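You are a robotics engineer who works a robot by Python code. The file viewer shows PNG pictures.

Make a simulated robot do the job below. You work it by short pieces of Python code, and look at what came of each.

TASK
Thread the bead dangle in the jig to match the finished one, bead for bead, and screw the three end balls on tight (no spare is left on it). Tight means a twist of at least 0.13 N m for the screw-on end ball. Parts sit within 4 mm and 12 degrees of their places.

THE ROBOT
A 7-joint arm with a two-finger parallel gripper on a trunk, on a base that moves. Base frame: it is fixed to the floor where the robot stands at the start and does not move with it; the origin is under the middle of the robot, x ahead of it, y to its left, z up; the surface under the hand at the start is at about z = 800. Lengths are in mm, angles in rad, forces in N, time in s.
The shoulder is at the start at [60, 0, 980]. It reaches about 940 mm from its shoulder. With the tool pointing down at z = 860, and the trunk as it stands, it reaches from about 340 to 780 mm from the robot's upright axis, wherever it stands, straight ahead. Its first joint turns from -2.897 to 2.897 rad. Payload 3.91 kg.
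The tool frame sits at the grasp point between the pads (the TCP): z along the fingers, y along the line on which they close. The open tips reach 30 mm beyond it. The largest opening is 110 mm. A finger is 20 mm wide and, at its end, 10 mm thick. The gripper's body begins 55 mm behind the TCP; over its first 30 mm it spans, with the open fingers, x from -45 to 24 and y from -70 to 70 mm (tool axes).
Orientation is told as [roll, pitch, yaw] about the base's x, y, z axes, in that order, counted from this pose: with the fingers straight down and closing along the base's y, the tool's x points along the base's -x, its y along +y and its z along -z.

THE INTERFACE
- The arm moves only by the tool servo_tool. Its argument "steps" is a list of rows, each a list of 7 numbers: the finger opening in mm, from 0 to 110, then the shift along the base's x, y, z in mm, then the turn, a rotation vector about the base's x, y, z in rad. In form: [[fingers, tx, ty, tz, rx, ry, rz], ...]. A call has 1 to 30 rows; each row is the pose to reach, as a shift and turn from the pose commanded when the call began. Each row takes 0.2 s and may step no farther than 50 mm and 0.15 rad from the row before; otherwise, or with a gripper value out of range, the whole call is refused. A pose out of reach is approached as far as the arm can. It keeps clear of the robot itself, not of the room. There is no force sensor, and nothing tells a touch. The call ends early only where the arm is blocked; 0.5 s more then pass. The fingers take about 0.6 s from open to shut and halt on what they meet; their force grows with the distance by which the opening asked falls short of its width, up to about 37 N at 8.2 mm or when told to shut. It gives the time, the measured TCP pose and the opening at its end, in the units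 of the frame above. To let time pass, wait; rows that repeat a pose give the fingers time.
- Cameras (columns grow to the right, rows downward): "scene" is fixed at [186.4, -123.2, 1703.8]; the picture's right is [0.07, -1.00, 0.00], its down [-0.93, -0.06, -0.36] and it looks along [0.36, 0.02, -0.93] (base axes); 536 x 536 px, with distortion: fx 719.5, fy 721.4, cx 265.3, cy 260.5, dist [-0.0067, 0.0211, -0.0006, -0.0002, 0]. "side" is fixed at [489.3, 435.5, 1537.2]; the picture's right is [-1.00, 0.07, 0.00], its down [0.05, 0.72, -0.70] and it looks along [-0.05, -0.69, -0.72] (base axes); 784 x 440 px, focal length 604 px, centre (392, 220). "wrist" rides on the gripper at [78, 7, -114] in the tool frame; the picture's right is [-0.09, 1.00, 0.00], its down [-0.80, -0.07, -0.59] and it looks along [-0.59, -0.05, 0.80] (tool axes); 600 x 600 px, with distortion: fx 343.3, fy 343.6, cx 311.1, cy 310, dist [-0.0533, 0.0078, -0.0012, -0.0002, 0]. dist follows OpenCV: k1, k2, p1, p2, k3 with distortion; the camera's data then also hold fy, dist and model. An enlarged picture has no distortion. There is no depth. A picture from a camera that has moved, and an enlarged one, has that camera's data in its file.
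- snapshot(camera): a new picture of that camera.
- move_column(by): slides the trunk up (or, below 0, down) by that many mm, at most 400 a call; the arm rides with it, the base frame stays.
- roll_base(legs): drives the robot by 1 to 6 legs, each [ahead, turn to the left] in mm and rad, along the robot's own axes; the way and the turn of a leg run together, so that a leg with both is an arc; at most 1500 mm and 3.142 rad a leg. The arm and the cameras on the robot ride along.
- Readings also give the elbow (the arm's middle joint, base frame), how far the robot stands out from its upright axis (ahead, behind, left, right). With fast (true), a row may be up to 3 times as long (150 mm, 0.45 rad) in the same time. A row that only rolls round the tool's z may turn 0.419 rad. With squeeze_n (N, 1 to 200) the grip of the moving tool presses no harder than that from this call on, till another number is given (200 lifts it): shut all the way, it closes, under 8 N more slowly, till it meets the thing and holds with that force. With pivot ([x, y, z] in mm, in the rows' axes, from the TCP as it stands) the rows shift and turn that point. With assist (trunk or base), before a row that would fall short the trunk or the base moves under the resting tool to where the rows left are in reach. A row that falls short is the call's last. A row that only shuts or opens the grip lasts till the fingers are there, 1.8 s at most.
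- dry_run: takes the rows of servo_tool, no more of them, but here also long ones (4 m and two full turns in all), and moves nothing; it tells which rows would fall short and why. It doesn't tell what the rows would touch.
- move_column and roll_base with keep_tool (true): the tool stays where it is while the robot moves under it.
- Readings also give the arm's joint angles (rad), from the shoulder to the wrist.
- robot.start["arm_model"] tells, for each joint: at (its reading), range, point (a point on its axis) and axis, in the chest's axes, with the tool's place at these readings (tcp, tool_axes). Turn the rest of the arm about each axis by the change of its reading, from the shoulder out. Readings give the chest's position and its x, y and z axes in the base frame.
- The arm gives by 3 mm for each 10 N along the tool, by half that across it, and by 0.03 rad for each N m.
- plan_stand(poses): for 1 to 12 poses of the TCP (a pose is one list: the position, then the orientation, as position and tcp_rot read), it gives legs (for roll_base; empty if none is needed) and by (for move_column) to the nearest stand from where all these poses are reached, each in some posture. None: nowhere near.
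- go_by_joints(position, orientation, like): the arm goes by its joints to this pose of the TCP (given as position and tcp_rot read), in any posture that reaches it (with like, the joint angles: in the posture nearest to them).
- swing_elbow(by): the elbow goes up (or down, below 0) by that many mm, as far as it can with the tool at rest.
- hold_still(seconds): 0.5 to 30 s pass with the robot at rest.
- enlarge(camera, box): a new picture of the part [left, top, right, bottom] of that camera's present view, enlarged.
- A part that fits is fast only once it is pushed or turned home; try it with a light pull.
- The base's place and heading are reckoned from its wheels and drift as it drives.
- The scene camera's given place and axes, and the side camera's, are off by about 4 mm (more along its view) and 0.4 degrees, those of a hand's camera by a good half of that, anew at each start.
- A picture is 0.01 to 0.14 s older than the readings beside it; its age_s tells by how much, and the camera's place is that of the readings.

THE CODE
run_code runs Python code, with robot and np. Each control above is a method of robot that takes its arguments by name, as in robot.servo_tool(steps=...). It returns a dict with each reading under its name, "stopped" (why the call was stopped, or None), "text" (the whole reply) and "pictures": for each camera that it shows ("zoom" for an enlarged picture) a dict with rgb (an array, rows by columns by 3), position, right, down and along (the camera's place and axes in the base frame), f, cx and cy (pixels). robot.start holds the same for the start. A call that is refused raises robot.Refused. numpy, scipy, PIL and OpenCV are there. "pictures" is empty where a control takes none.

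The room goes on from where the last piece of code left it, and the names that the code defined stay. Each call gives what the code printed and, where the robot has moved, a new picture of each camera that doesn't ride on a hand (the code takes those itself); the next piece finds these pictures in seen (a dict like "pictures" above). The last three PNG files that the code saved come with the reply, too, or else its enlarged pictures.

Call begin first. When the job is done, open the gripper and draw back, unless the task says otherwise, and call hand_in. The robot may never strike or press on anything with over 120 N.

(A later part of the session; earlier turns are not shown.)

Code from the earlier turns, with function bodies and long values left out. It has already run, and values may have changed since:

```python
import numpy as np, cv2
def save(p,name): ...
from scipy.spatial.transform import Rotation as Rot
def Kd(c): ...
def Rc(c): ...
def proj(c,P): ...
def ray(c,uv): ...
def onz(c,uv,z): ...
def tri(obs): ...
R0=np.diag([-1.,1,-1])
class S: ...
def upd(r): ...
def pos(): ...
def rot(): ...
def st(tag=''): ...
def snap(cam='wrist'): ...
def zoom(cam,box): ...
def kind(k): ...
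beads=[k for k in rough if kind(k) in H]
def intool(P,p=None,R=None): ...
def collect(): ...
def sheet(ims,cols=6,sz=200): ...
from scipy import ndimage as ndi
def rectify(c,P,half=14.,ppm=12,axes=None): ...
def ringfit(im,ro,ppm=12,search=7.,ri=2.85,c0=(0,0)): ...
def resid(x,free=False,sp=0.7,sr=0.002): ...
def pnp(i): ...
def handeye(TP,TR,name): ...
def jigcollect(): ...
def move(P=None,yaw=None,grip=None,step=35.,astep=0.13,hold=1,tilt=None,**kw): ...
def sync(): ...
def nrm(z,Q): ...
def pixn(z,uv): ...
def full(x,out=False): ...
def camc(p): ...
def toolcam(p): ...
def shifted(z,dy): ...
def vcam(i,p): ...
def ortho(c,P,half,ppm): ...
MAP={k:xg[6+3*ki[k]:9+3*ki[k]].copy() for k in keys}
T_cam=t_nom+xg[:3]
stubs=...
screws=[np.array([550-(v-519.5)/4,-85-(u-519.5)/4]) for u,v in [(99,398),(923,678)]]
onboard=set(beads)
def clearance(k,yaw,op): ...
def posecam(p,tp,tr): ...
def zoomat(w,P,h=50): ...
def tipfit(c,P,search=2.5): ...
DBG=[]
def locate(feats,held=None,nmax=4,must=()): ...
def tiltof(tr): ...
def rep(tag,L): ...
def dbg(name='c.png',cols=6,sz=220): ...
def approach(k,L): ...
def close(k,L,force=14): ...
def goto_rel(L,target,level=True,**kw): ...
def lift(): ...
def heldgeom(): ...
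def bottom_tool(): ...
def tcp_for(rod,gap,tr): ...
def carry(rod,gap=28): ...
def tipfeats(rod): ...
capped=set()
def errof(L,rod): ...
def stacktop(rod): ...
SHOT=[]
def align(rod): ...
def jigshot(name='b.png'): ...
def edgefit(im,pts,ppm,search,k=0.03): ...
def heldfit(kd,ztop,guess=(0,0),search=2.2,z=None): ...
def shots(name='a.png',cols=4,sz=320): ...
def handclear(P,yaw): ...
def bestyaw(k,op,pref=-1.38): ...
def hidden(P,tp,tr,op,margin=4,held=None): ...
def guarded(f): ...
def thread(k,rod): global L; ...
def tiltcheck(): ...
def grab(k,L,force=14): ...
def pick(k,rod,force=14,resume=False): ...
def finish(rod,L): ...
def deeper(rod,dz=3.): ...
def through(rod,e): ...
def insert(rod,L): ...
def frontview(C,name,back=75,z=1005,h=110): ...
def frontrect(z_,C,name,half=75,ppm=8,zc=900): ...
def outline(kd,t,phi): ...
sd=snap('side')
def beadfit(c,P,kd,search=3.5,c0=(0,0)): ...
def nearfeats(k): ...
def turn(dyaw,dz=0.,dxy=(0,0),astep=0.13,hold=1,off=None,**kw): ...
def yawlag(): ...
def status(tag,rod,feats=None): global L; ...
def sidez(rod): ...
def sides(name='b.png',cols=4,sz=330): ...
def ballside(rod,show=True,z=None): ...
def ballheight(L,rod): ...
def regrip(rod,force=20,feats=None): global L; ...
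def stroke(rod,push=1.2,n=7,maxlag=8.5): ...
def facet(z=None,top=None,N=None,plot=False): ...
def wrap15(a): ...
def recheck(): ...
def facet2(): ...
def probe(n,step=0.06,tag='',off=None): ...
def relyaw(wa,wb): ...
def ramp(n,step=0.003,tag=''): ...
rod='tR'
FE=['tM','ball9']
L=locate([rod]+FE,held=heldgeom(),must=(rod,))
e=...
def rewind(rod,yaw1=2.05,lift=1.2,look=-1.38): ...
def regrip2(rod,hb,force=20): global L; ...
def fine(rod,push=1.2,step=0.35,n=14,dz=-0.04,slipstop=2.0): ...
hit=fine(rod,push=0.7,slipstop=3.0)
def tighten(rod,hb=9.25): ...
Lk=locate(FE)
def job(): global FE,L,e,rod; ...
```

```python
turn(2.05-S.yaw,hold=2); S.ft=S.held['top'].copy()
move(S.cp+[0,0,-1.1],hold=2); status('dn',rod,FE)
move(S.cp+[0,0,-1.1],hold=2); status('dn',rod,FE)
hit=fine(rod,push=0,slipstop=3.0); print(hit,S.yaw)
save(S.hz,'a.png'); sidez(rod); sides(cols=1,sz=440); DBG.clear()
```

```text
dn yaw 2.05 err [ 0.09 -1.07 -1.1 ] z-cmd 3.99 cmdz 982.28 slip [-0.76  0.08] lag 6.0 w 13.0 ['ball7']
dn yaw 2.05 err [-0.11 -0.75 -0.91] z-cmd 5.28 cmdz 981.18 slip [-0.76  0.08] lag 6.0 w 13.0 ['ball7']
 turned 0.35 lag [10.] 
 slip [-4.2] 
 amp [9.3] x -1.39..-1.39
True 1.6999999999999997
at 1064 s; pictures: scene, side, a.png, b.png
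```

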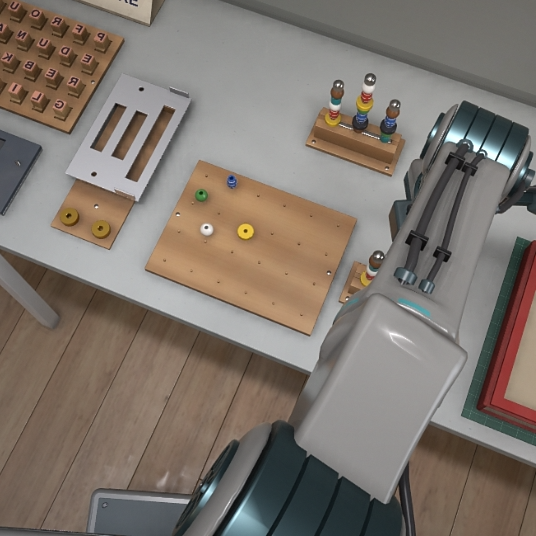

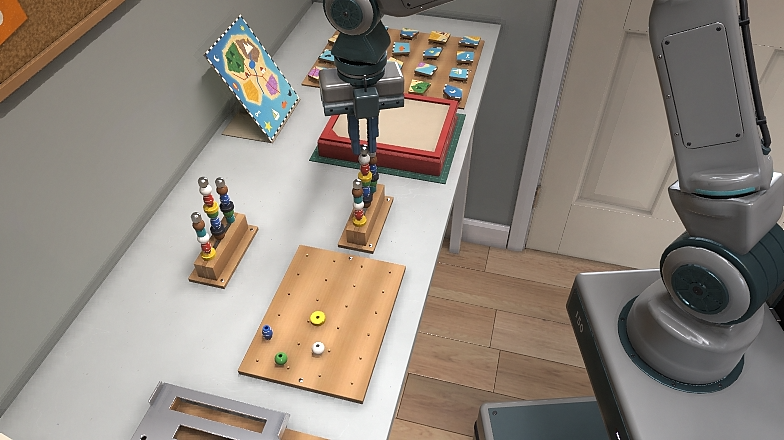

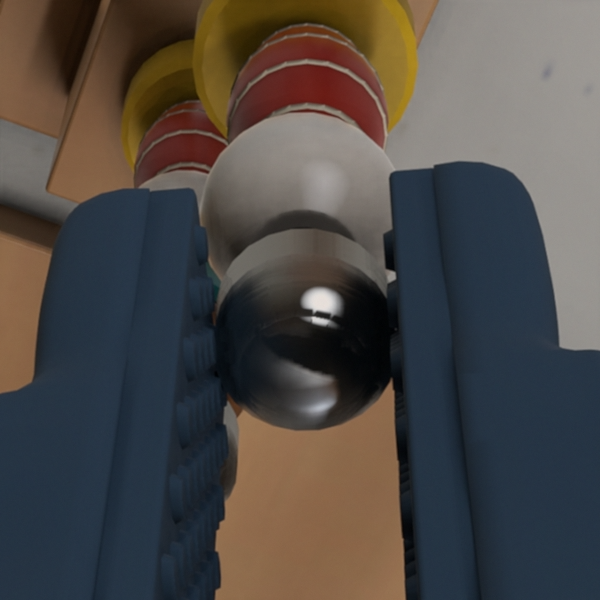

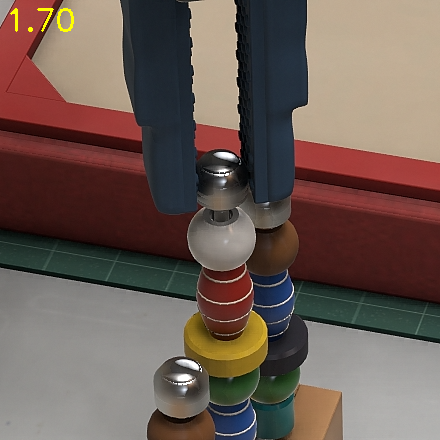

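```python
print('M',ballside('tM'),'L',ballside('tL'))
L=locate(['ball7','ball9']); rep('now',L); print('picture pose',L['w']['Tp'],'read',pos(),'rod',MAP['tM'])
print(heldfit('ball',18.11,(-1.2,-0.2)))
P=np.array([-1.39,-0.15,18.11]); d=T_cam-P; pts=outline('ball',np.hypot(d[0],d[1])/-d[2],np.arctan2(d[1],d[0]))
for part in (pts[:40],pts[40:80]):
    part=part[abs(part[:,1])<5.5]; im=rectify(S.hz,P,half=17); print(edgefit(im,part,12,1.5)); DBG.append(im)
c=proj(sd,MAP['tM']); z=zoom('side',[c[0]-33,c[1]-22,c[0]+33,c[1]+15]); save(z,'a.png'); dbg(cols=3,sz=400)
```

```text
M (np.float64(13.03), np.float64(-0.36), np.float64(0.79)) L (np.float64(10.14), np.float64(-0.48), np.float64(0.96))
now p [ 481.9  -274.35  987.1 ] p-cmd [-0.65 -0.77  5.96] tilt mrad [-4.72  5.6 ] used ['ball7'] maxres 0.01
picture pose [ 481.71 -274.56  987.35] read [ 481.3 -272.8  987. ] rod [ 482.36 -272.48  955.56]
(array([-1.42, -0.12, 18.11]), np.float64(0.9885096929732209))
(np.float64(0.24000000000000155), np.float64(0.1800000000000015), np.float64(0.9997988533597656))
(np.float64(-0.17999999999999883), np.float64(-0.05999999999999872), np.float64(0.9939659811927594))
at 1064 s; pictures: a.png, c.png
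```

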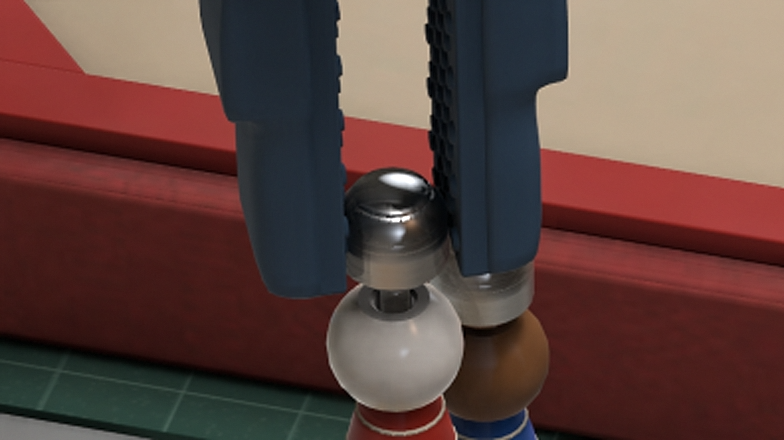

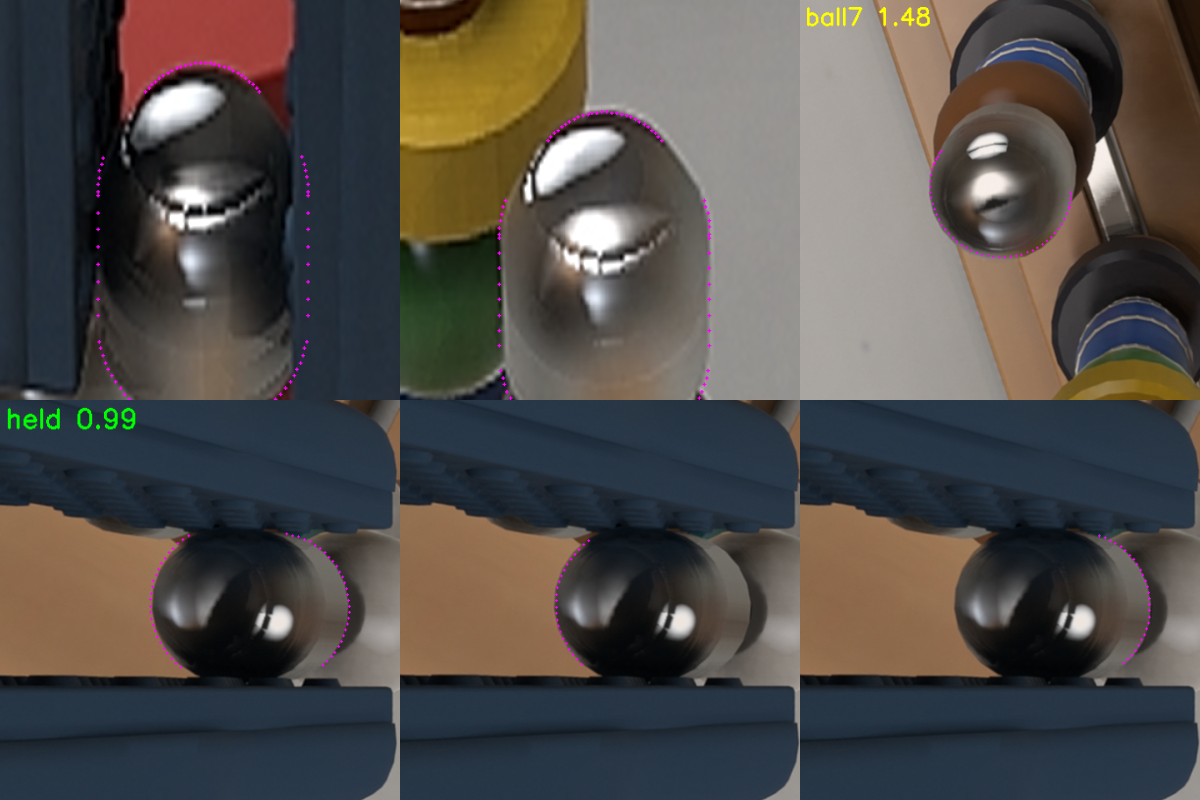

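```python
move(S.cp+[0,0,1.5],hold=1); turn(0.4,hold=2)
for i in range(3):
    move(S.cp+[0,0,2],hold=2); print('M',[float(x) for x in ballside('tM',show=False)],'L',[float(x) for x in ballside('tL',show=False)],heldfit('ball',18.11,(-1.2,-0.2))[0],pos())
sidez('tM'); sides(cols=1,sz=440); save(S.hz,'a.png'); DBG.clear()
```

```text
M [13.27, -0.48, 0.62] L [10.08, -0.48, 0.95] [-1.36 -0.18 18.11] [ 482.6 -271.1  988.1]
M [13.9, 4.08, 0.65] L [10.62, -1.32, 0.95] [-1.42 -0.06 18.11] [ 481.4 -272.4  990.9]
M [13.03, 3.96, 0.65] L [10.62, -1.32, 0.96] [-1.42 -0.06 18.11] [ 481.6 -271.7  992.4]
at 1068 s; pictures: scene, side, b.png, a.png
```

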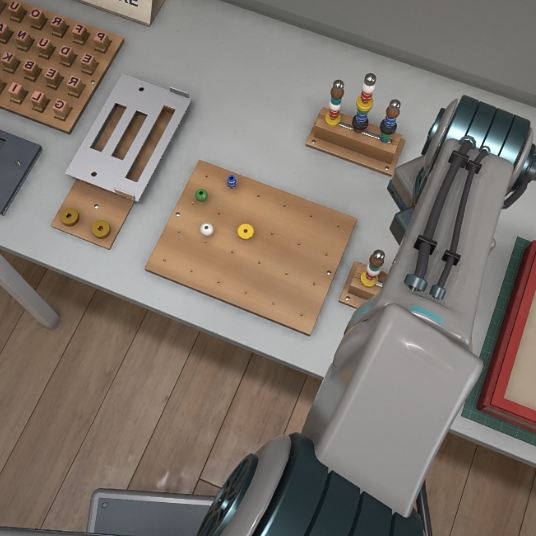

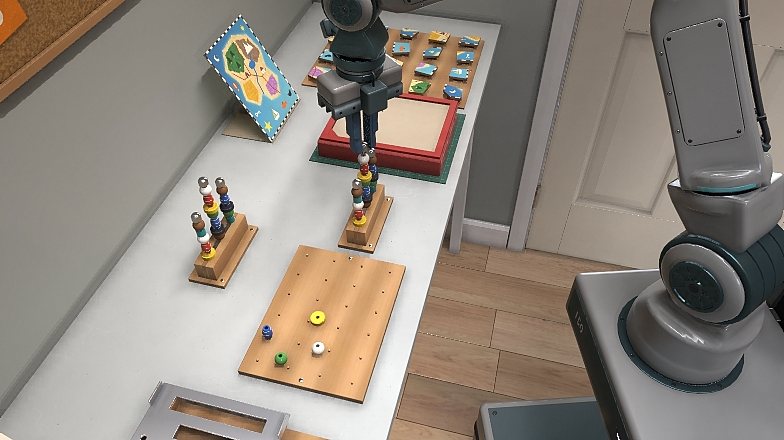

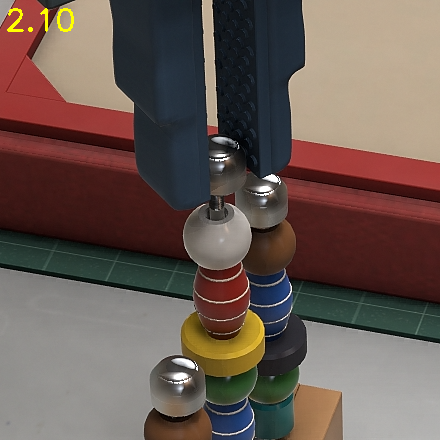

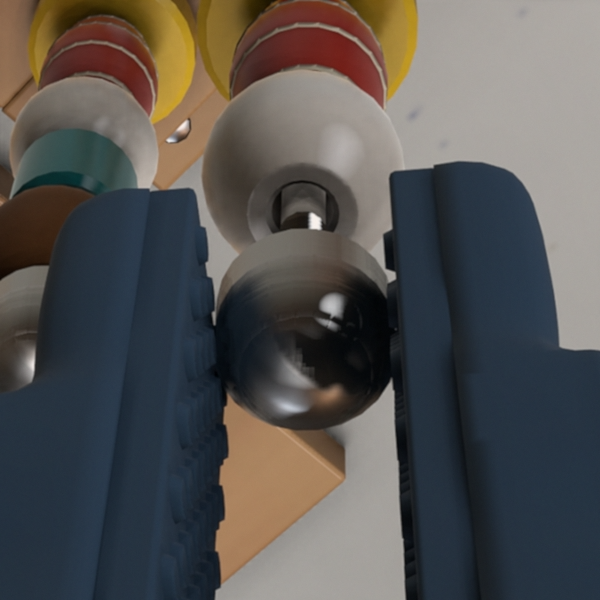

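```python
move([S.cp[0],S.cp[1],1025],step=15,hold=0)
pegs=np.array([MAP[k][:2] for k in beads]+stubs+screws)
best=max(((np.linalg.norm(pegs-[x,y],axis=1).min(),x,y) for x in range(505,560) for y in range(-80,-25)))
print(best); spot=np.array(best[1:],float)
MAP['ball1']=np.r_[spot,823.7]
yw,cl=max(((y,clearance('ball1',y,22)) for y in np.arange(1.8,2.3,0.05)),key=lambda t:t[1]); print(yw,cl,handclear(np.r_[spot,841],yw))
ys=np.arange(-2.3,2.3,0.1); print([(round(y,1),round(clearance('ball1',y,22),1)) for y in ys])
```

```text
(np.float64(28.6691486086877), 505, -69)
2.0 4.866524116240439 52.60251776394234
[(np.float64(-2.3), np.float64(3.4)), (np.float64(-2.2), np.float64(2.9)), (np.float64(-2.1), np.float64(3.9)), (np.float64(-2.0), np.float64(5.6)), (np.float64(-1.9), np.float64(7.6)), (np.float64(-1.8), np.float64(5.5)), (np.float64(-1.7), np.float64(3.7)), (np.float64(-1.6), np.float64(2.7)), (np.float64(-1.5), np.float64(3.2)), (np.float64(-1.4), np.float64(4.0)), (np.float64(-1.3), np.float64(4.6)), (np.float64(-1.2), np.float64(4.8)), (np.float64(-1.1), np.float64(4.8)), (np.float64(-1.0), np.float64(4.5)), (np.float64(-0.9), np.float64(3.9)), (np.float64(-0.8), np.float64(3.1)), (np.float64(-0.7), np.float64(2.8)), (np.float64(-0.6), np.float64(3.8)), (np.float64(-0.5), np.float64(5.7)), (np.float64(-0.4), np.float64(7.8)), (np.float64(-0.3), np.float64(8.8)), (np.float64(-0.2), np.float64(6.7)), (np.float64(-0.1), np.float64(4.7)), (np.float64(0.0), np.float64(3.3)), (np.float64(0.1), np.float64(3.0)), (np.float64(0.2), np.float64(3.8)), (np.float64(0.3), np.float64(4.5)), (np.float64(0.4), np.float64(4.9)), (np.float64(0.5), np.float64(5.1)), (np.float64(0.6), np.float64(4.9)), (np.float64(0.7), np.float64(4.5)), (np.float64(0.8), np.float64(3.8)), (np.float64(0.9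), np.float64(2.9)), (np.float64(1.0), np.float64(3.3)), (np.float64(1.1), np.float64(4.8)), (np.float64(1.2), np.float64(6.9)), (np.float64(1.3), np.float64(6.4)), (np.float64(1.4), np.float64(4.4)), (np.float64(1.5), np.float64(3.0)), (np.float64(1.6), np.float64(2.8)), (np.float64(1.7), np.float64(3.7)), (np.float64(1.8), np.float64(4.4)), (np.float64(1.9), np.float64(4.8)), (np.float64(2.0), np.float64(4.9)), (np.float64(2.1), np.float64(4.7)), (np.float64(2.2), np.float64(4.2))]
at 1069 s; pictures: scene, side
```

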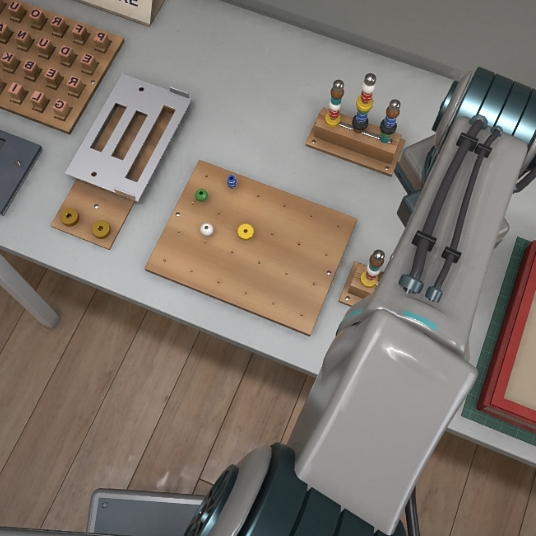

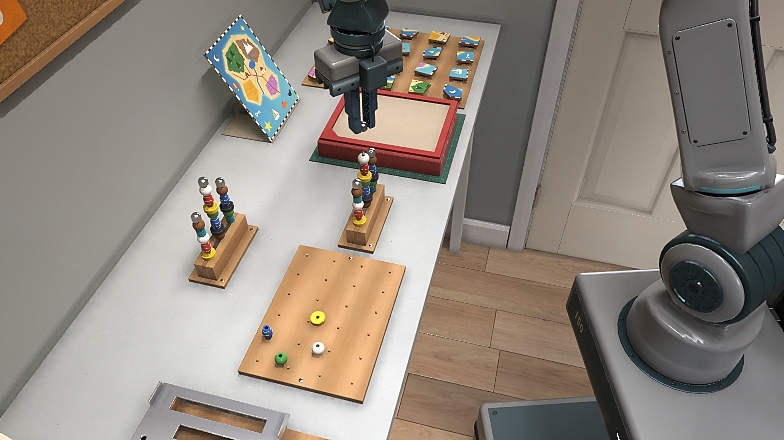

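```python
S.cp=S.cp+[-0.3,0.3,2.5]
move([505,-69,1025],yaw=-1.9,hold=0); move([505,-69,860],step=30,hold=2)
RF=['yellow2','white3','green2','blue1']
L=locate(RF); rep('hi',L)
goto_rel(L,[505,-69,844],step=5,hold=2); L=locate(RF); rep('lo',L)
for i in range(6):
    if L['p'][2]<841.0: break
    z0=L['p'][2]; move(S.cp+[0,0,-0.9],hold=2); L=locate(RF); print(L['p'],L['p'][2]-S.cp[2],heldfit('ball',18.11,(-1.2,-0.2))[0])
    if L['p'][2]-S.cp[2]>2.6: break
move(grip=22,hold=4); S.held=None
move(S.cp+[0,0,3],hold=2); L=locate(RF); rep('open',L)
zt=L['p'][2]-823.7; Q,s=heldfit('ball',zt,(-1,0)); MAP['ball1']=L['p']+L['R']@Q; print(Q,s,MAP['ball1']); onboard.add('ball1')
save(S.hz,'a.png'); DBG.clear()
```

```text
hi p [504.43 -69.73 859.48] p-cmd [-0.57 -0.73 -0.52] tilt mrad [ 0.05 -2.32] used ['yellow2', 'white3'] maxres 0.07
lo p [505.13 -68.24 845.68] p-cmd [-0.43  0.03  1.16] tilt mrad [-0.59 -2.49] used ['yellow2', 'white3'] maxres 0.07
[505.21 -68.23 844.41] 0.7900446193583548 [-1.3  -0.06 18.11]
[505.24 -68.22 844.47] 1.7506883382744718 [-1.3  -0.06 18.11]
[505.31 -68.2  843.04] 1.2165817548368523 [-1.36 -0.18 18.11]
[505.36 -68.31 842.68] 1.7592575150021048 [-1.36  0.   18.11]
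[505.37 -68.27 842.7 ] 2.676808862283906 [-1.36 -0.06 18.11]
open p [505.44 -68.07 843.77] p-cmd [-0.12  0.2   0.75] tilt mrad [ 1.11 -2.86] used ['yellow2', 'white3'] maxres 0.11
[-1.94 -0.1  20.07] 0.995256220451436 [504.66 -69.89 823.7 ]
at 1085 s; pictures: scene, side, a.png
```

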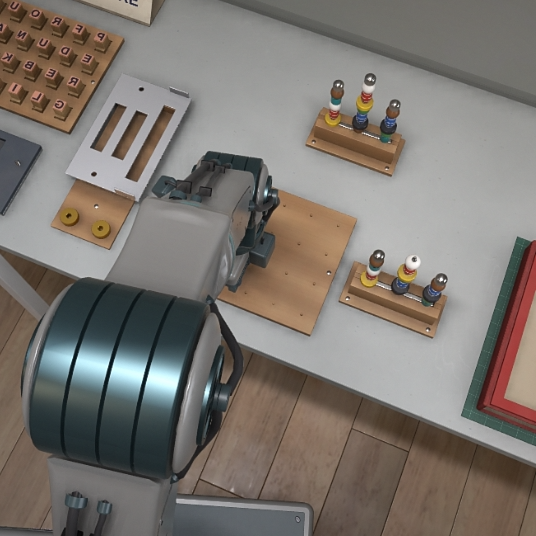

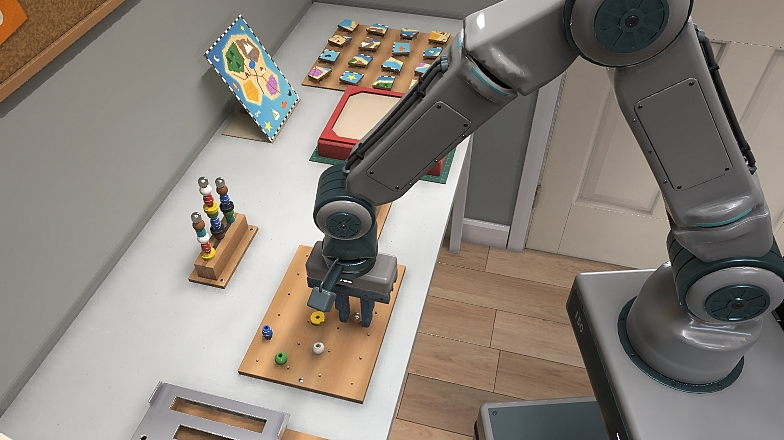

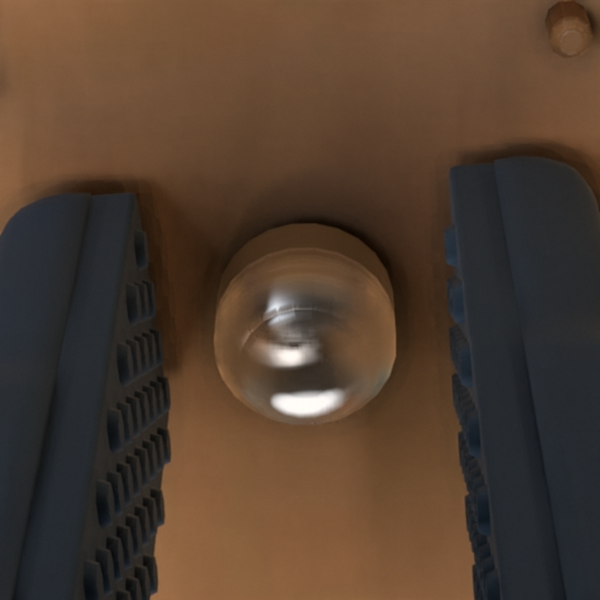

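```python
def job():
    global L,e
    k='ball1'; zt=841.6
    for i in range(3):
        goto_rel(L,[*MAP[k][:2],zt],step=2.5,hold=2,level=False); L=locate([k]+RF,must=(k,)); e=np.r_[MAP[k][:2],zt]-L['p']; print(e,L['used'],L['res'])
        if np.abs(e[:2]).max()<0.4 and abs(e[2])<0.8: break
    grab(k,L,28)
    move([S.cp[0],S.cp[1],1025],hold=0)
    tr=Rot.from_euler('z',2.05).as_matrix()@R0; P=tcp_for(rod,24,tr)
    move([P[0],P[1],1025],yaw=2.05,hold=0); move(P,step=20,hold=2)
    print(heldfit('ball',S.held['top'][2],S.held['top'][:2])); SHOT.append(S.hz['rgb'])
    for i in range(3):
        L=locate([rod]+FE,held=heldgeom(),must=(rod,)); e=errof(L,rod); print('g24',e,L['used'],L['res'],tiltof(L['R'])*1000)
        if np.linalg.norm(e[:2])<0.4: break
        goto_rel(L,tcp_for(rod,24,L['R']),hold=2)
guarded(job); print(S.held)
```

```text
[-1.01 -0.3  -0.48] ['ball1', 'yellow2', 'white3'] [ 0.07 -0.02  0.06  0.01 -0.14 -0.  ]
[ 0.41  0.87 -0.18] ['ball1', 'yellow2', 'white3'] [ 0.01 -0.07  0.04  0.04 -0.07  0.03]
[ 0.48 -0.35  0.92] ['ball1', 'yellow2', 'white3'] [ 0.05 -0.    0.06  0.   -0.14 -0.  ]
width 13.1
in tool before [-0.13  0.57 16.98] after [-0.29 -0.13 16.98] 0.9983357694646026
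lifted [-0.33 -0.11 16.98] 0.8410575739913129 w 13.1
(array([-0.37, -0.21, 16.98]), np.float64(0.9892277243915422))
g24 [ 0.34  0.05 25.42] ['tM', 'ball7'] [-0.09 -0.09  0.1   0.07] [-9.23  2.95]
{'k': 'ball1', 'kd': 'ball', 'top': array([-0.33, -0.11, 16.98]), 'R': array([[ 0.32,  0.95, -0.  ],
       [ 0.95, -0.32, -0.  ],
       [-0.  ,  0.  , -1.  ]]), 'top0': array([-0.29, -0.13, 16.98])}
at 1100 s; pictures: scene, side, a.png, b.png, c.png
```

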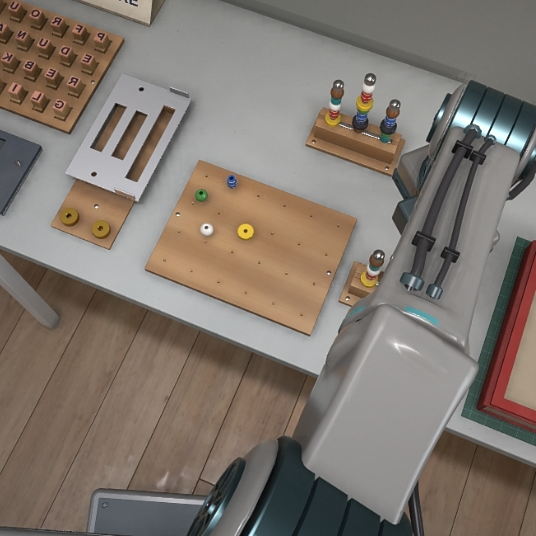

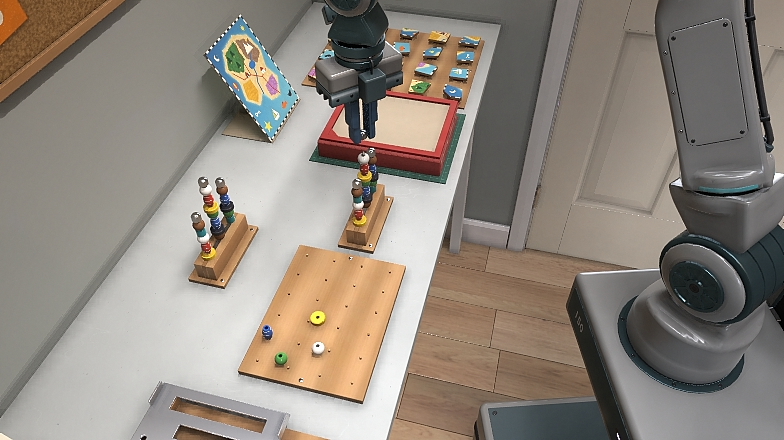

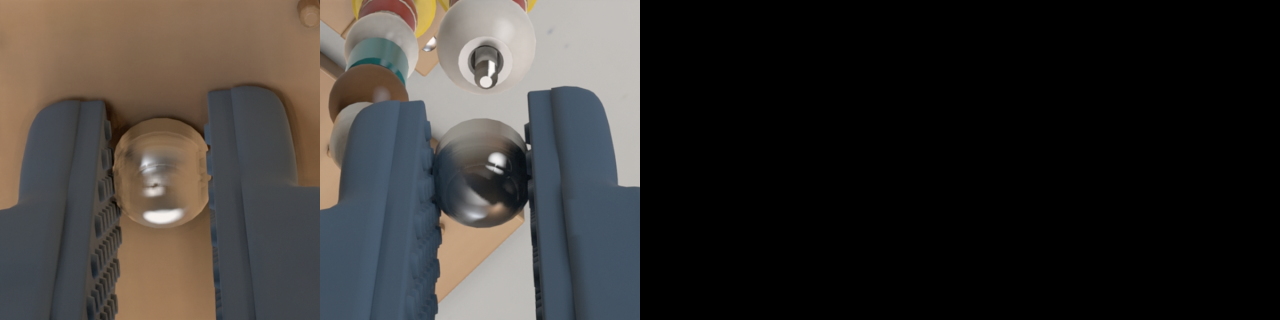

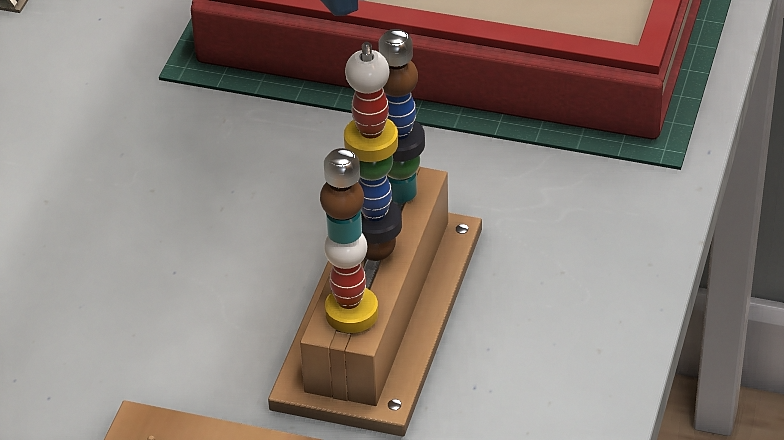

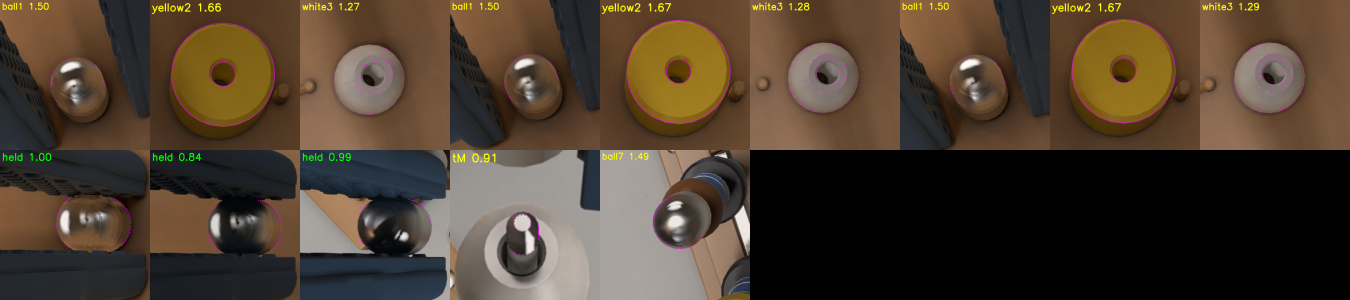

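```python
def Lside(): return [float(x) for x in ballside('tL',show=False)]
print('rest',Lside())
goto_rel(L,tcp_for(rod,19,L['R']),hold=2)
for i in range(3):
    L=locate([rod]+FE,held=heldgeom(),must=(rod,)); e=errof(L,rod); print('g19',e,L['used'],L['res'],tiltof(L['R'])*1000)
    if np.linalg.norm(e[:2])<0.4: break
    move(S.cp+[-0.7*e[0],-0.7*e[1],0],hold=2)
move(S.cp+[0,0,3-e[2]],step=5,hold=2); e=status('g3',rod,FE)
for _ in range(2):
    if np.linalg.norm(e[:2])>0.6: move(S.cp+[-0.6*e[0],-0.6*e[1],0],hold=2); e=status('g3',rod,FE)
assert np.linalg.norm(e[:2])<0.9
move(S.cp+[-0.3*e[0],-0.3*e[1],-e[2]-0.3],step=1,hold=2); e=status('0',rod,FE); print(Lside())
for i in range(4):
    move(S.cp+[0,0,-0.75],hold=2); e=status('dn',rod,FE); print(Lside())
save(S.hz,'a.png'); sidez(rod); sides(cols=1,sz=440); DBG.clear()
```

```text
rest [10.62, -1.32, 0.95]
g19 [-0.9   0.38 18.03] ['tM', 'ball7'] [-0.1  -0.08  0.12  0.05] [-10.39   3.24]
g19 [-0.59 -0.92 18.4 ] ['tM', 'ball7'] [-0.12 -0.13  0.16  0.11] [-8.8   2.86]
g19 [ 0.58 -0.14 18.79] ['tM', 'ball7'] [-0.05 -0.01  0.1   0.  ] [-10.09   1.9 ]
g3 yaw 2.05 err [-0.51  0.21  3.48] z-cmd 1.69 cmdz 988.03 slip [ 0.02 -0.04] lag 4.0 w 13.1 ['ball7']
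0 yaw 2.05 err [-0.47  0.28 -1.29] z-cmd 0.70 cmdz 984.25 slip [ 0.08 -0.16] lag 4.0 w 13.1 ['ball7']
[11.22, -1.56, 0.95]
dn yaw 2.05 err [-0.35  0.04 -1.42] z-cmd 1.33 cmdz 983.50 slip [ 0.08 -0.16] lag 4.0 w 13.1 ['ball7']
[10.89, -1.62, 0.95]
dn yaw 2.05 err [-0.36  0.04 -1.48] z-cmd 2.02 cmdz 982.75 slip [ 0.08 -0.16] lag 4.0 w 13.1 ['ball7']
[10.78, -1.56, 0.96]
dn yaw 2.05 err [-0.61  0.37 -1.68] z-cmd 2.57 cmdz 982.00 slip [ 0.02 -0.16] lag 3.0 w 13.1 ['ball7']
[10.68, -1.08, 0.97]
dn yaw 2.05 err [-0.64  0.35 -1.61] z-cmd 3.38 cmdz 981.25 slip [ 0.02 -0.16] lag 3.0 w 13.1 ['ball7']
[10.78, -1.2, 0.95]
at 1108 s; pictures: scene, side, a.png, b.png
```

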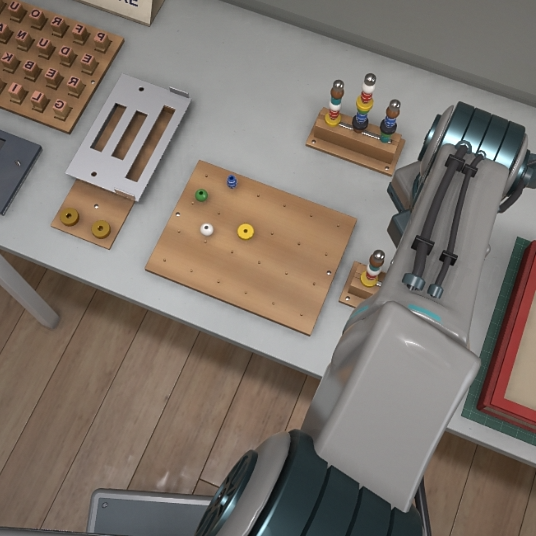

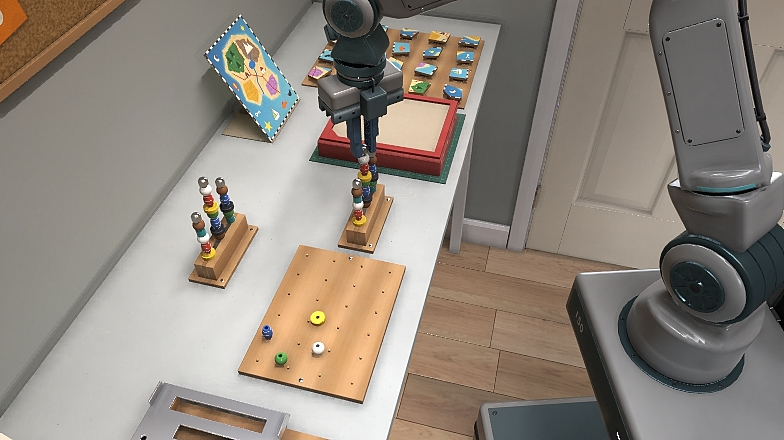

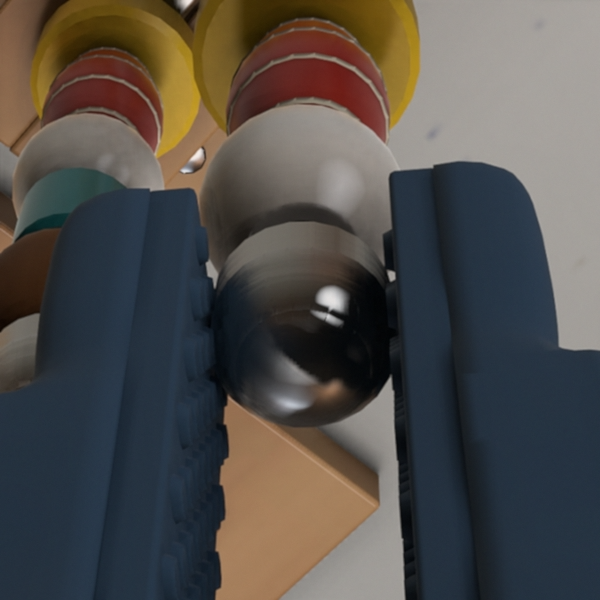

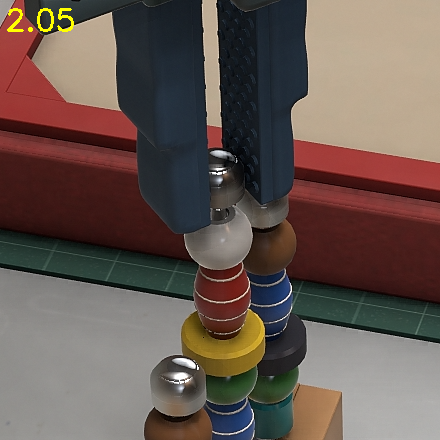

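```python
def facet_arc(z,top,far):
    P=top+[0,0,4.8 if far else 11.9]; c0=np.pi if far else 0.
    th=np.linspace(-0.8,0.8,120); rr=np.arange(6.3,7.7,0.02)
    Q=P+np.stack([rr[None]*np.cos(th+c0)[:,None],rr[None]*np.sin(th+c0)[:,None],np.zeros((len(th),len(rr)))],-1)
    uv=proj(z,Q.reshape(-1,3)); d=0
    for ch in range(3):
        v=ndi.map_coordinates(z['rgb'][...,ch].astype(np.float32),[uv[:,1],uv[:,0]],order=3).reshape(len(th),len(rr)); d=d+ndi.gaussian_filter1d(v,3,axis=1,order=1)**2
    d=np.sqrt(d); r=[]; wt=[]
    for row in d:
        i=row.argmax(); sl=slice(max(i-8,0),i+9); w_=np.maximum(row[sl]-0.4*row[i],0); r.append((w_*rr[sl]).sum()/w_.sum()); wt.append(min(row[i],1.5))
    r=np.array(r); wt=np.array(wt); A=np.c_[np.ones_like(th),th,th**2,th**3,np.cos(24*th),np.sin(24*th)]; W=wt.copy()
    for _ in range(6):
        c=np.linalg.lstsq(A*W[:,None],r*W,rcond=None)[0]; res=r-A@c; W=wt/np.sqrt(1+(res/0.02)**2)
    return round(float(np.hypot(c[4],c[5])),3),round(float(np.degrees(np.arctan2(c[5],c[4])/24)),1),round(float(np.median(abs(res))),4)
def facet2():
    z=toolcam(zoom('wrist',[260,212,360,312])); S.hz=z
    Q,s=heldfit('ball',S.ft[2],S.ft[:2],z=z); DBG.pop(); S.ft=Q
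    S.fa=[facet_arc(z,Q,f) for f in (False,True)]
    return min(S.fa,key=lambda t:t[2]+abs(t[0]-0.023))
S.ft=S.held['top'].copy(); print(facet2(),S.fa)
for i in range(7):
    turn(-0.7,dz=-0.05,astep=0.1,hold=2); facet2(); print('%.2f'%S.yaw,'lag %.0f'%yawlag(),S.ft[:2],S.fa,Lside(),pos()); sidez(rod)
    if abs(S.ft[0]-S.held['top'][0])>0.6: break
sides(); save(S.hz,'a.png'); DBG.clear()
```

```text
(0.025, -2.7, 0.0067) [(0.025, -2.7, 0.0067), (0.019, -4.8, 0.0107)]
1.35 lag 4 [-0.29 -0.19] [(0.022, -3.4, 0.0045), (0.028, -2.9, 0.0133)] [10.84, -1.5, 0.96] [ 481.8 -272.5  984. ]
0.65 lag 4 [-0.39 -0.11] [(0.023, -4.2, 0.0042), (0.015, 1.8, 0.0276)] [10.78, -1.32, 0.96] [ 481.4 -272.3  983.9]
-0.05 lag 5 [-0.37 -0.09] [(0.024, -3.8, 0.0062), (0.026, -3.2, 0.0056)] [11.05, -1.62, 0.95] [ 481.8 -272.3  983.8]
-0.75 lag 2 [-0.41 -0.25] [(0.023, -2.6, 0.0058), (0.024, -4.5, 0.0108)] [10.89, -1.38, 0.95] [ 481.6 -272.   983.7]
-1.45 lag 2 [-0.33  0.01] [(0.025, -4.6, 0.0041), (0.028, -2.1, 0.0163)] [10.89, -1.38, 0.97] [ 481.7 -272.1  983.6]
-2.15 lag 1 [-0.25 -0.09] [(0.024, -3.9, 0.0045), (0.074, -6.3, 0.1734)] [11.16, -1.56, 0.96] [ 482.5 -271.9  984.9]
-2.85 lag 3 [-0.47 -0.13] [(0.023, -3.9, 0.006), (0.026, -3.6, 0.0056)] [11.27, -1.86, 0.97] [ 483.  -272.2  984.8]
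at 1121 s; pictures: scene, side, b.png, a.png
```

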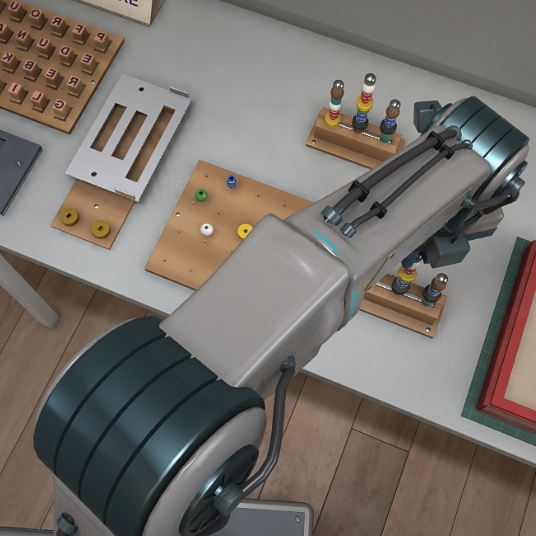

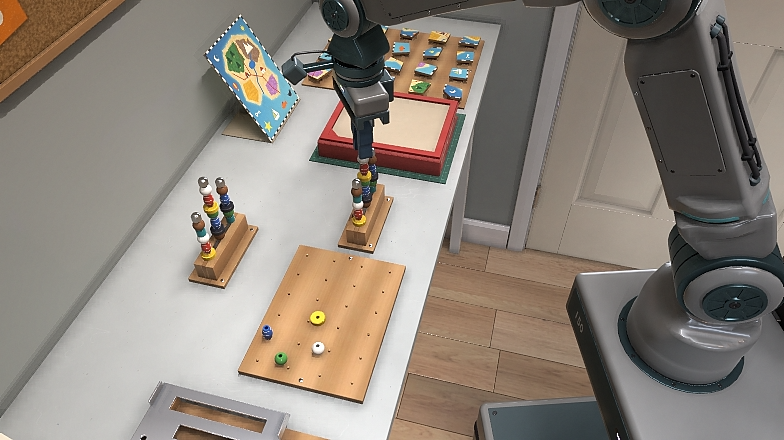

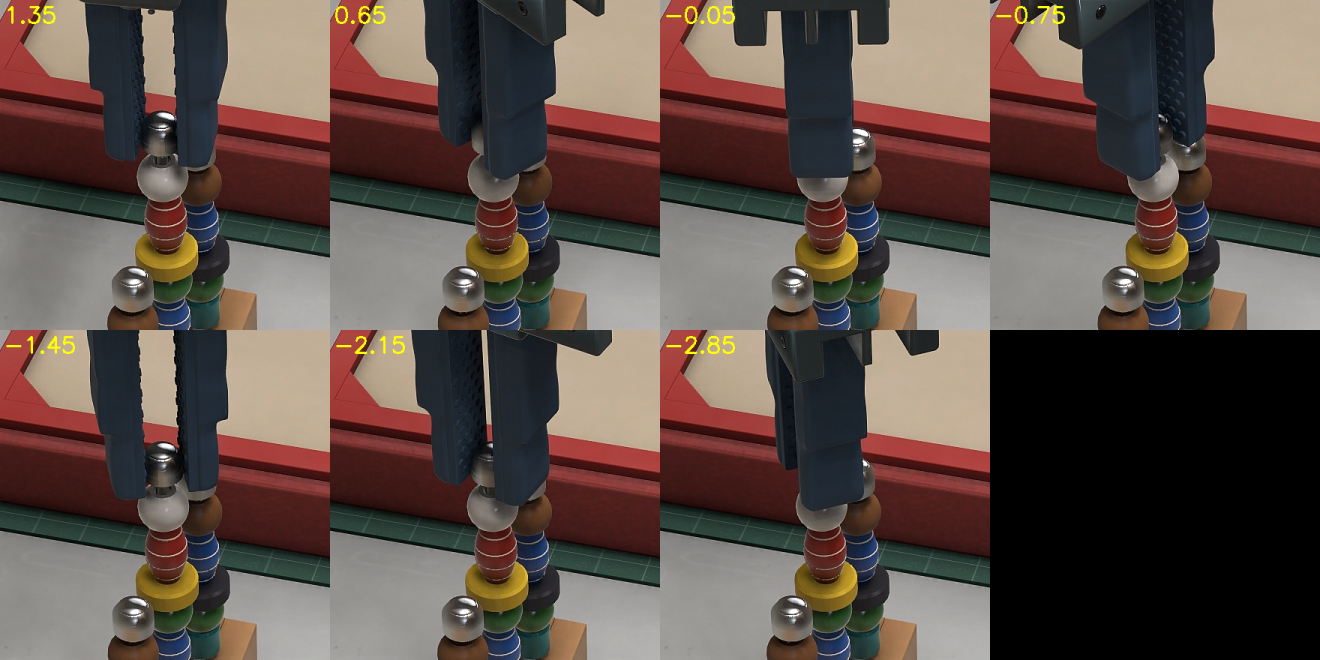

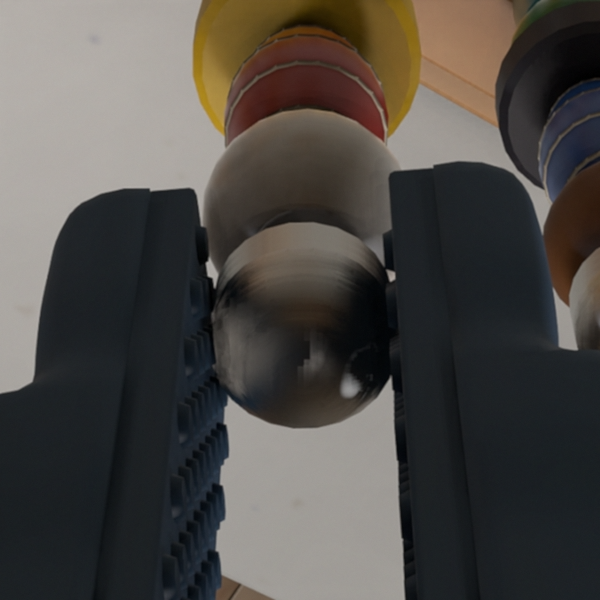

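```python
def rewind(rod,yaw1=2.05,lift=1.2):
    off=S.held['top'][:2].copy()
    move(grip=21,hold=3); S.held=None
    ow=Rot.from_euler('z',S.yaw).as_matrix()@R0@np.r_[off,0]
    move(S.cp+ow+[0,0,lift],hold=0)
    turn(-1.38-S.yaw,off=np.zeros(2),hold=2); hs=ballside(rod); hl=Lside()
    turn(-0.33-S.yaw,off=np.zeros(2),hold=2)
    Lk=locate(FE); hb,X=ballheight(Lk,rod); S.hb=hb
    print('side',[float(x) for x in hs],'minus L %.2f'%(hs[0]-hl[0]),'wrist height %.2f'%hb,'hand-rod',Lk['p']-MAP[rod],Lk['used'])
    if yaw1 is not None: turn(yaw1-S.yaw,off=np.zeros(2),hold=2)
def regrip2(rod,hb,force=20):
    global L
    MAP['ball8']=MAP[rod]+[0,0,hb]
    for i in range(3):
        L=locate(['ball8']+FE,must=('ball8',)); assert 'ball8' in L['used']; e=MAP['ball8']+[0,0,17.8]-L['p']
        if np.abs(e[:2]).max()<0.5 and abs(e[2])<1.0: break
        if i<2: move(S.cp+0.65*e,hold=2)
    assert np.abs(e).max()<1.5,e
    move(grip=0,hold=4,squeeze_n=force)
    Q0=(MAP['ball8']-L['p'])@L['R']; Q,s=heldfit('ball',Q0[2],Q0[:2]); S.held=dict(k='ball',kd='ball',top=Q,R=L['R']); S.ft=Q.copy()
    print('regrip in tool',Q0,Q,'w',S.last['gripper_width'])
rewind(rod,lift=2.5); h1=S.hb
regrip2(rod,11.3); hit=fine(rod,push=1.3,slipstop=3.0); print(hit)
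if not hit: rewind(rod)
save(S.hz,'a.png'); sidez(rod); sides(cols=1,sz=440); DBG.clear()
```

```text
side [13.37, -1.8, 0.93] minus L 2.21 wrist height 11.69 hand-rod [ 0.5  -0.02 29.38] ['ball7', 'ball9']
regrip in tool [-0.39  0.27 17.97] [-0.55 -0.13 17.97] w 12.9
 turned 4.90 lag [2. 5. 2. 2. 3. 3. 6. 5. 4. 3. 3. 5. 7. 5.] 
 slip [ 0.4 -1.8 -1.4 -7.4  0.1 -0.6 -1.8 -1.5 -0.9 -0.2 -0.8 -1.7  1.  -1.1] 
 amp [2.4 2.3 2.4 1.  2.2 2.2 2.3 2.4 2.3 2.5 2.6 2.5 2.5 2.4] x -0.57..-0.55
False
side [12.55, -1.68, 0.9] minus L 1.66 wrist height 11.24 hand-rod [-0.05  0.66 28.27] ['ball7', 'ball9']
at 1165 s; pictures: scene, side, a.png, b.png
```

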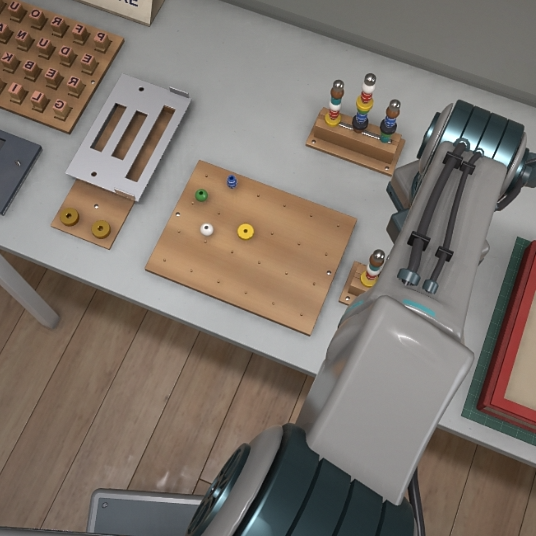

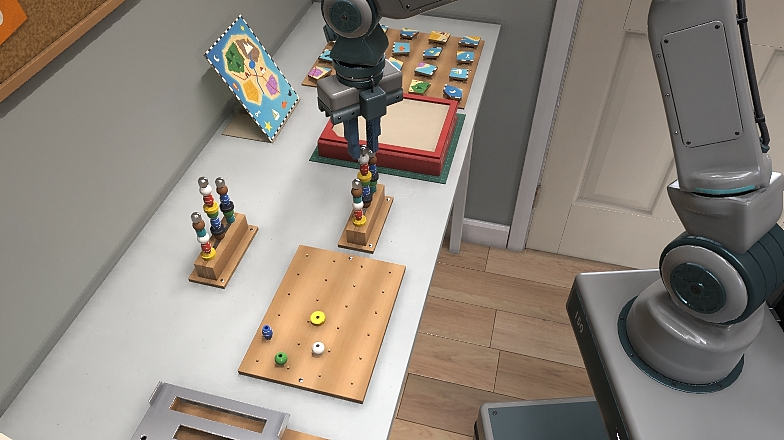

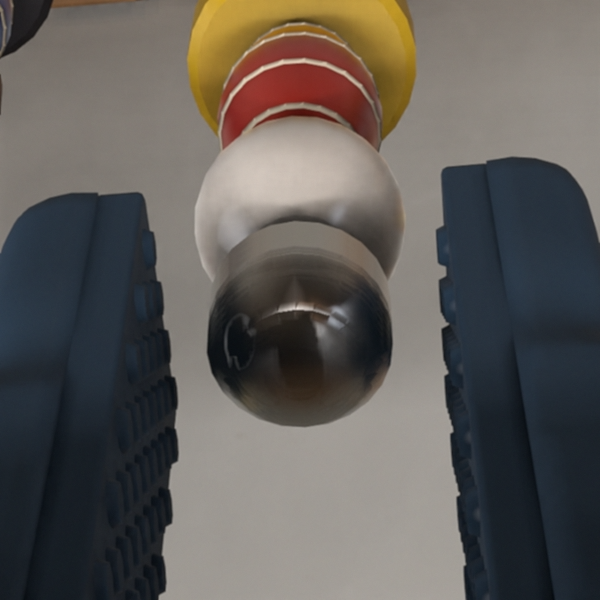

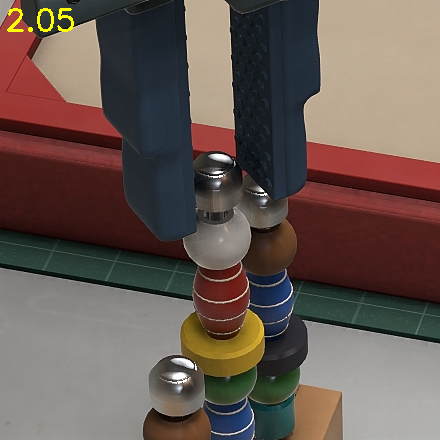

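```python
hb=11.0
for i in range(3):
    regrip2(rod,hb); hit=fine(rod,push=1.2 if i<2 else 0.7,slipstop=3.2)
    if hit: break
    rewind(rod,yaw1=2.05 if i<2 else 0.9); hb-=0.55
print(hit,hb,S.yaw); save(S.hz,'a.png'); sidez(rod); sides(cols=1,sz=440); DBG.clear()
```

```text
regrip in tool [-0.19  0.42 18.79] [-0.53 -0.1  18.79] w 12.8
 turned 3.15 lag [10.  4.  5.  8.  2.  3.  2.  8.  3.] 
 slip [-0.7 -0.8 -1.9  2.8 -1.6 -2.  -2.7 -1.9 -4. ] 
 amp [2.2 2.2 2.3 1.1 2.1 2.4 2.6 2.4 2.6] x -0.49..-0.57
True 11.0 -1.1
at 1180 s; pictures: scene, side, a.png, b.png
```

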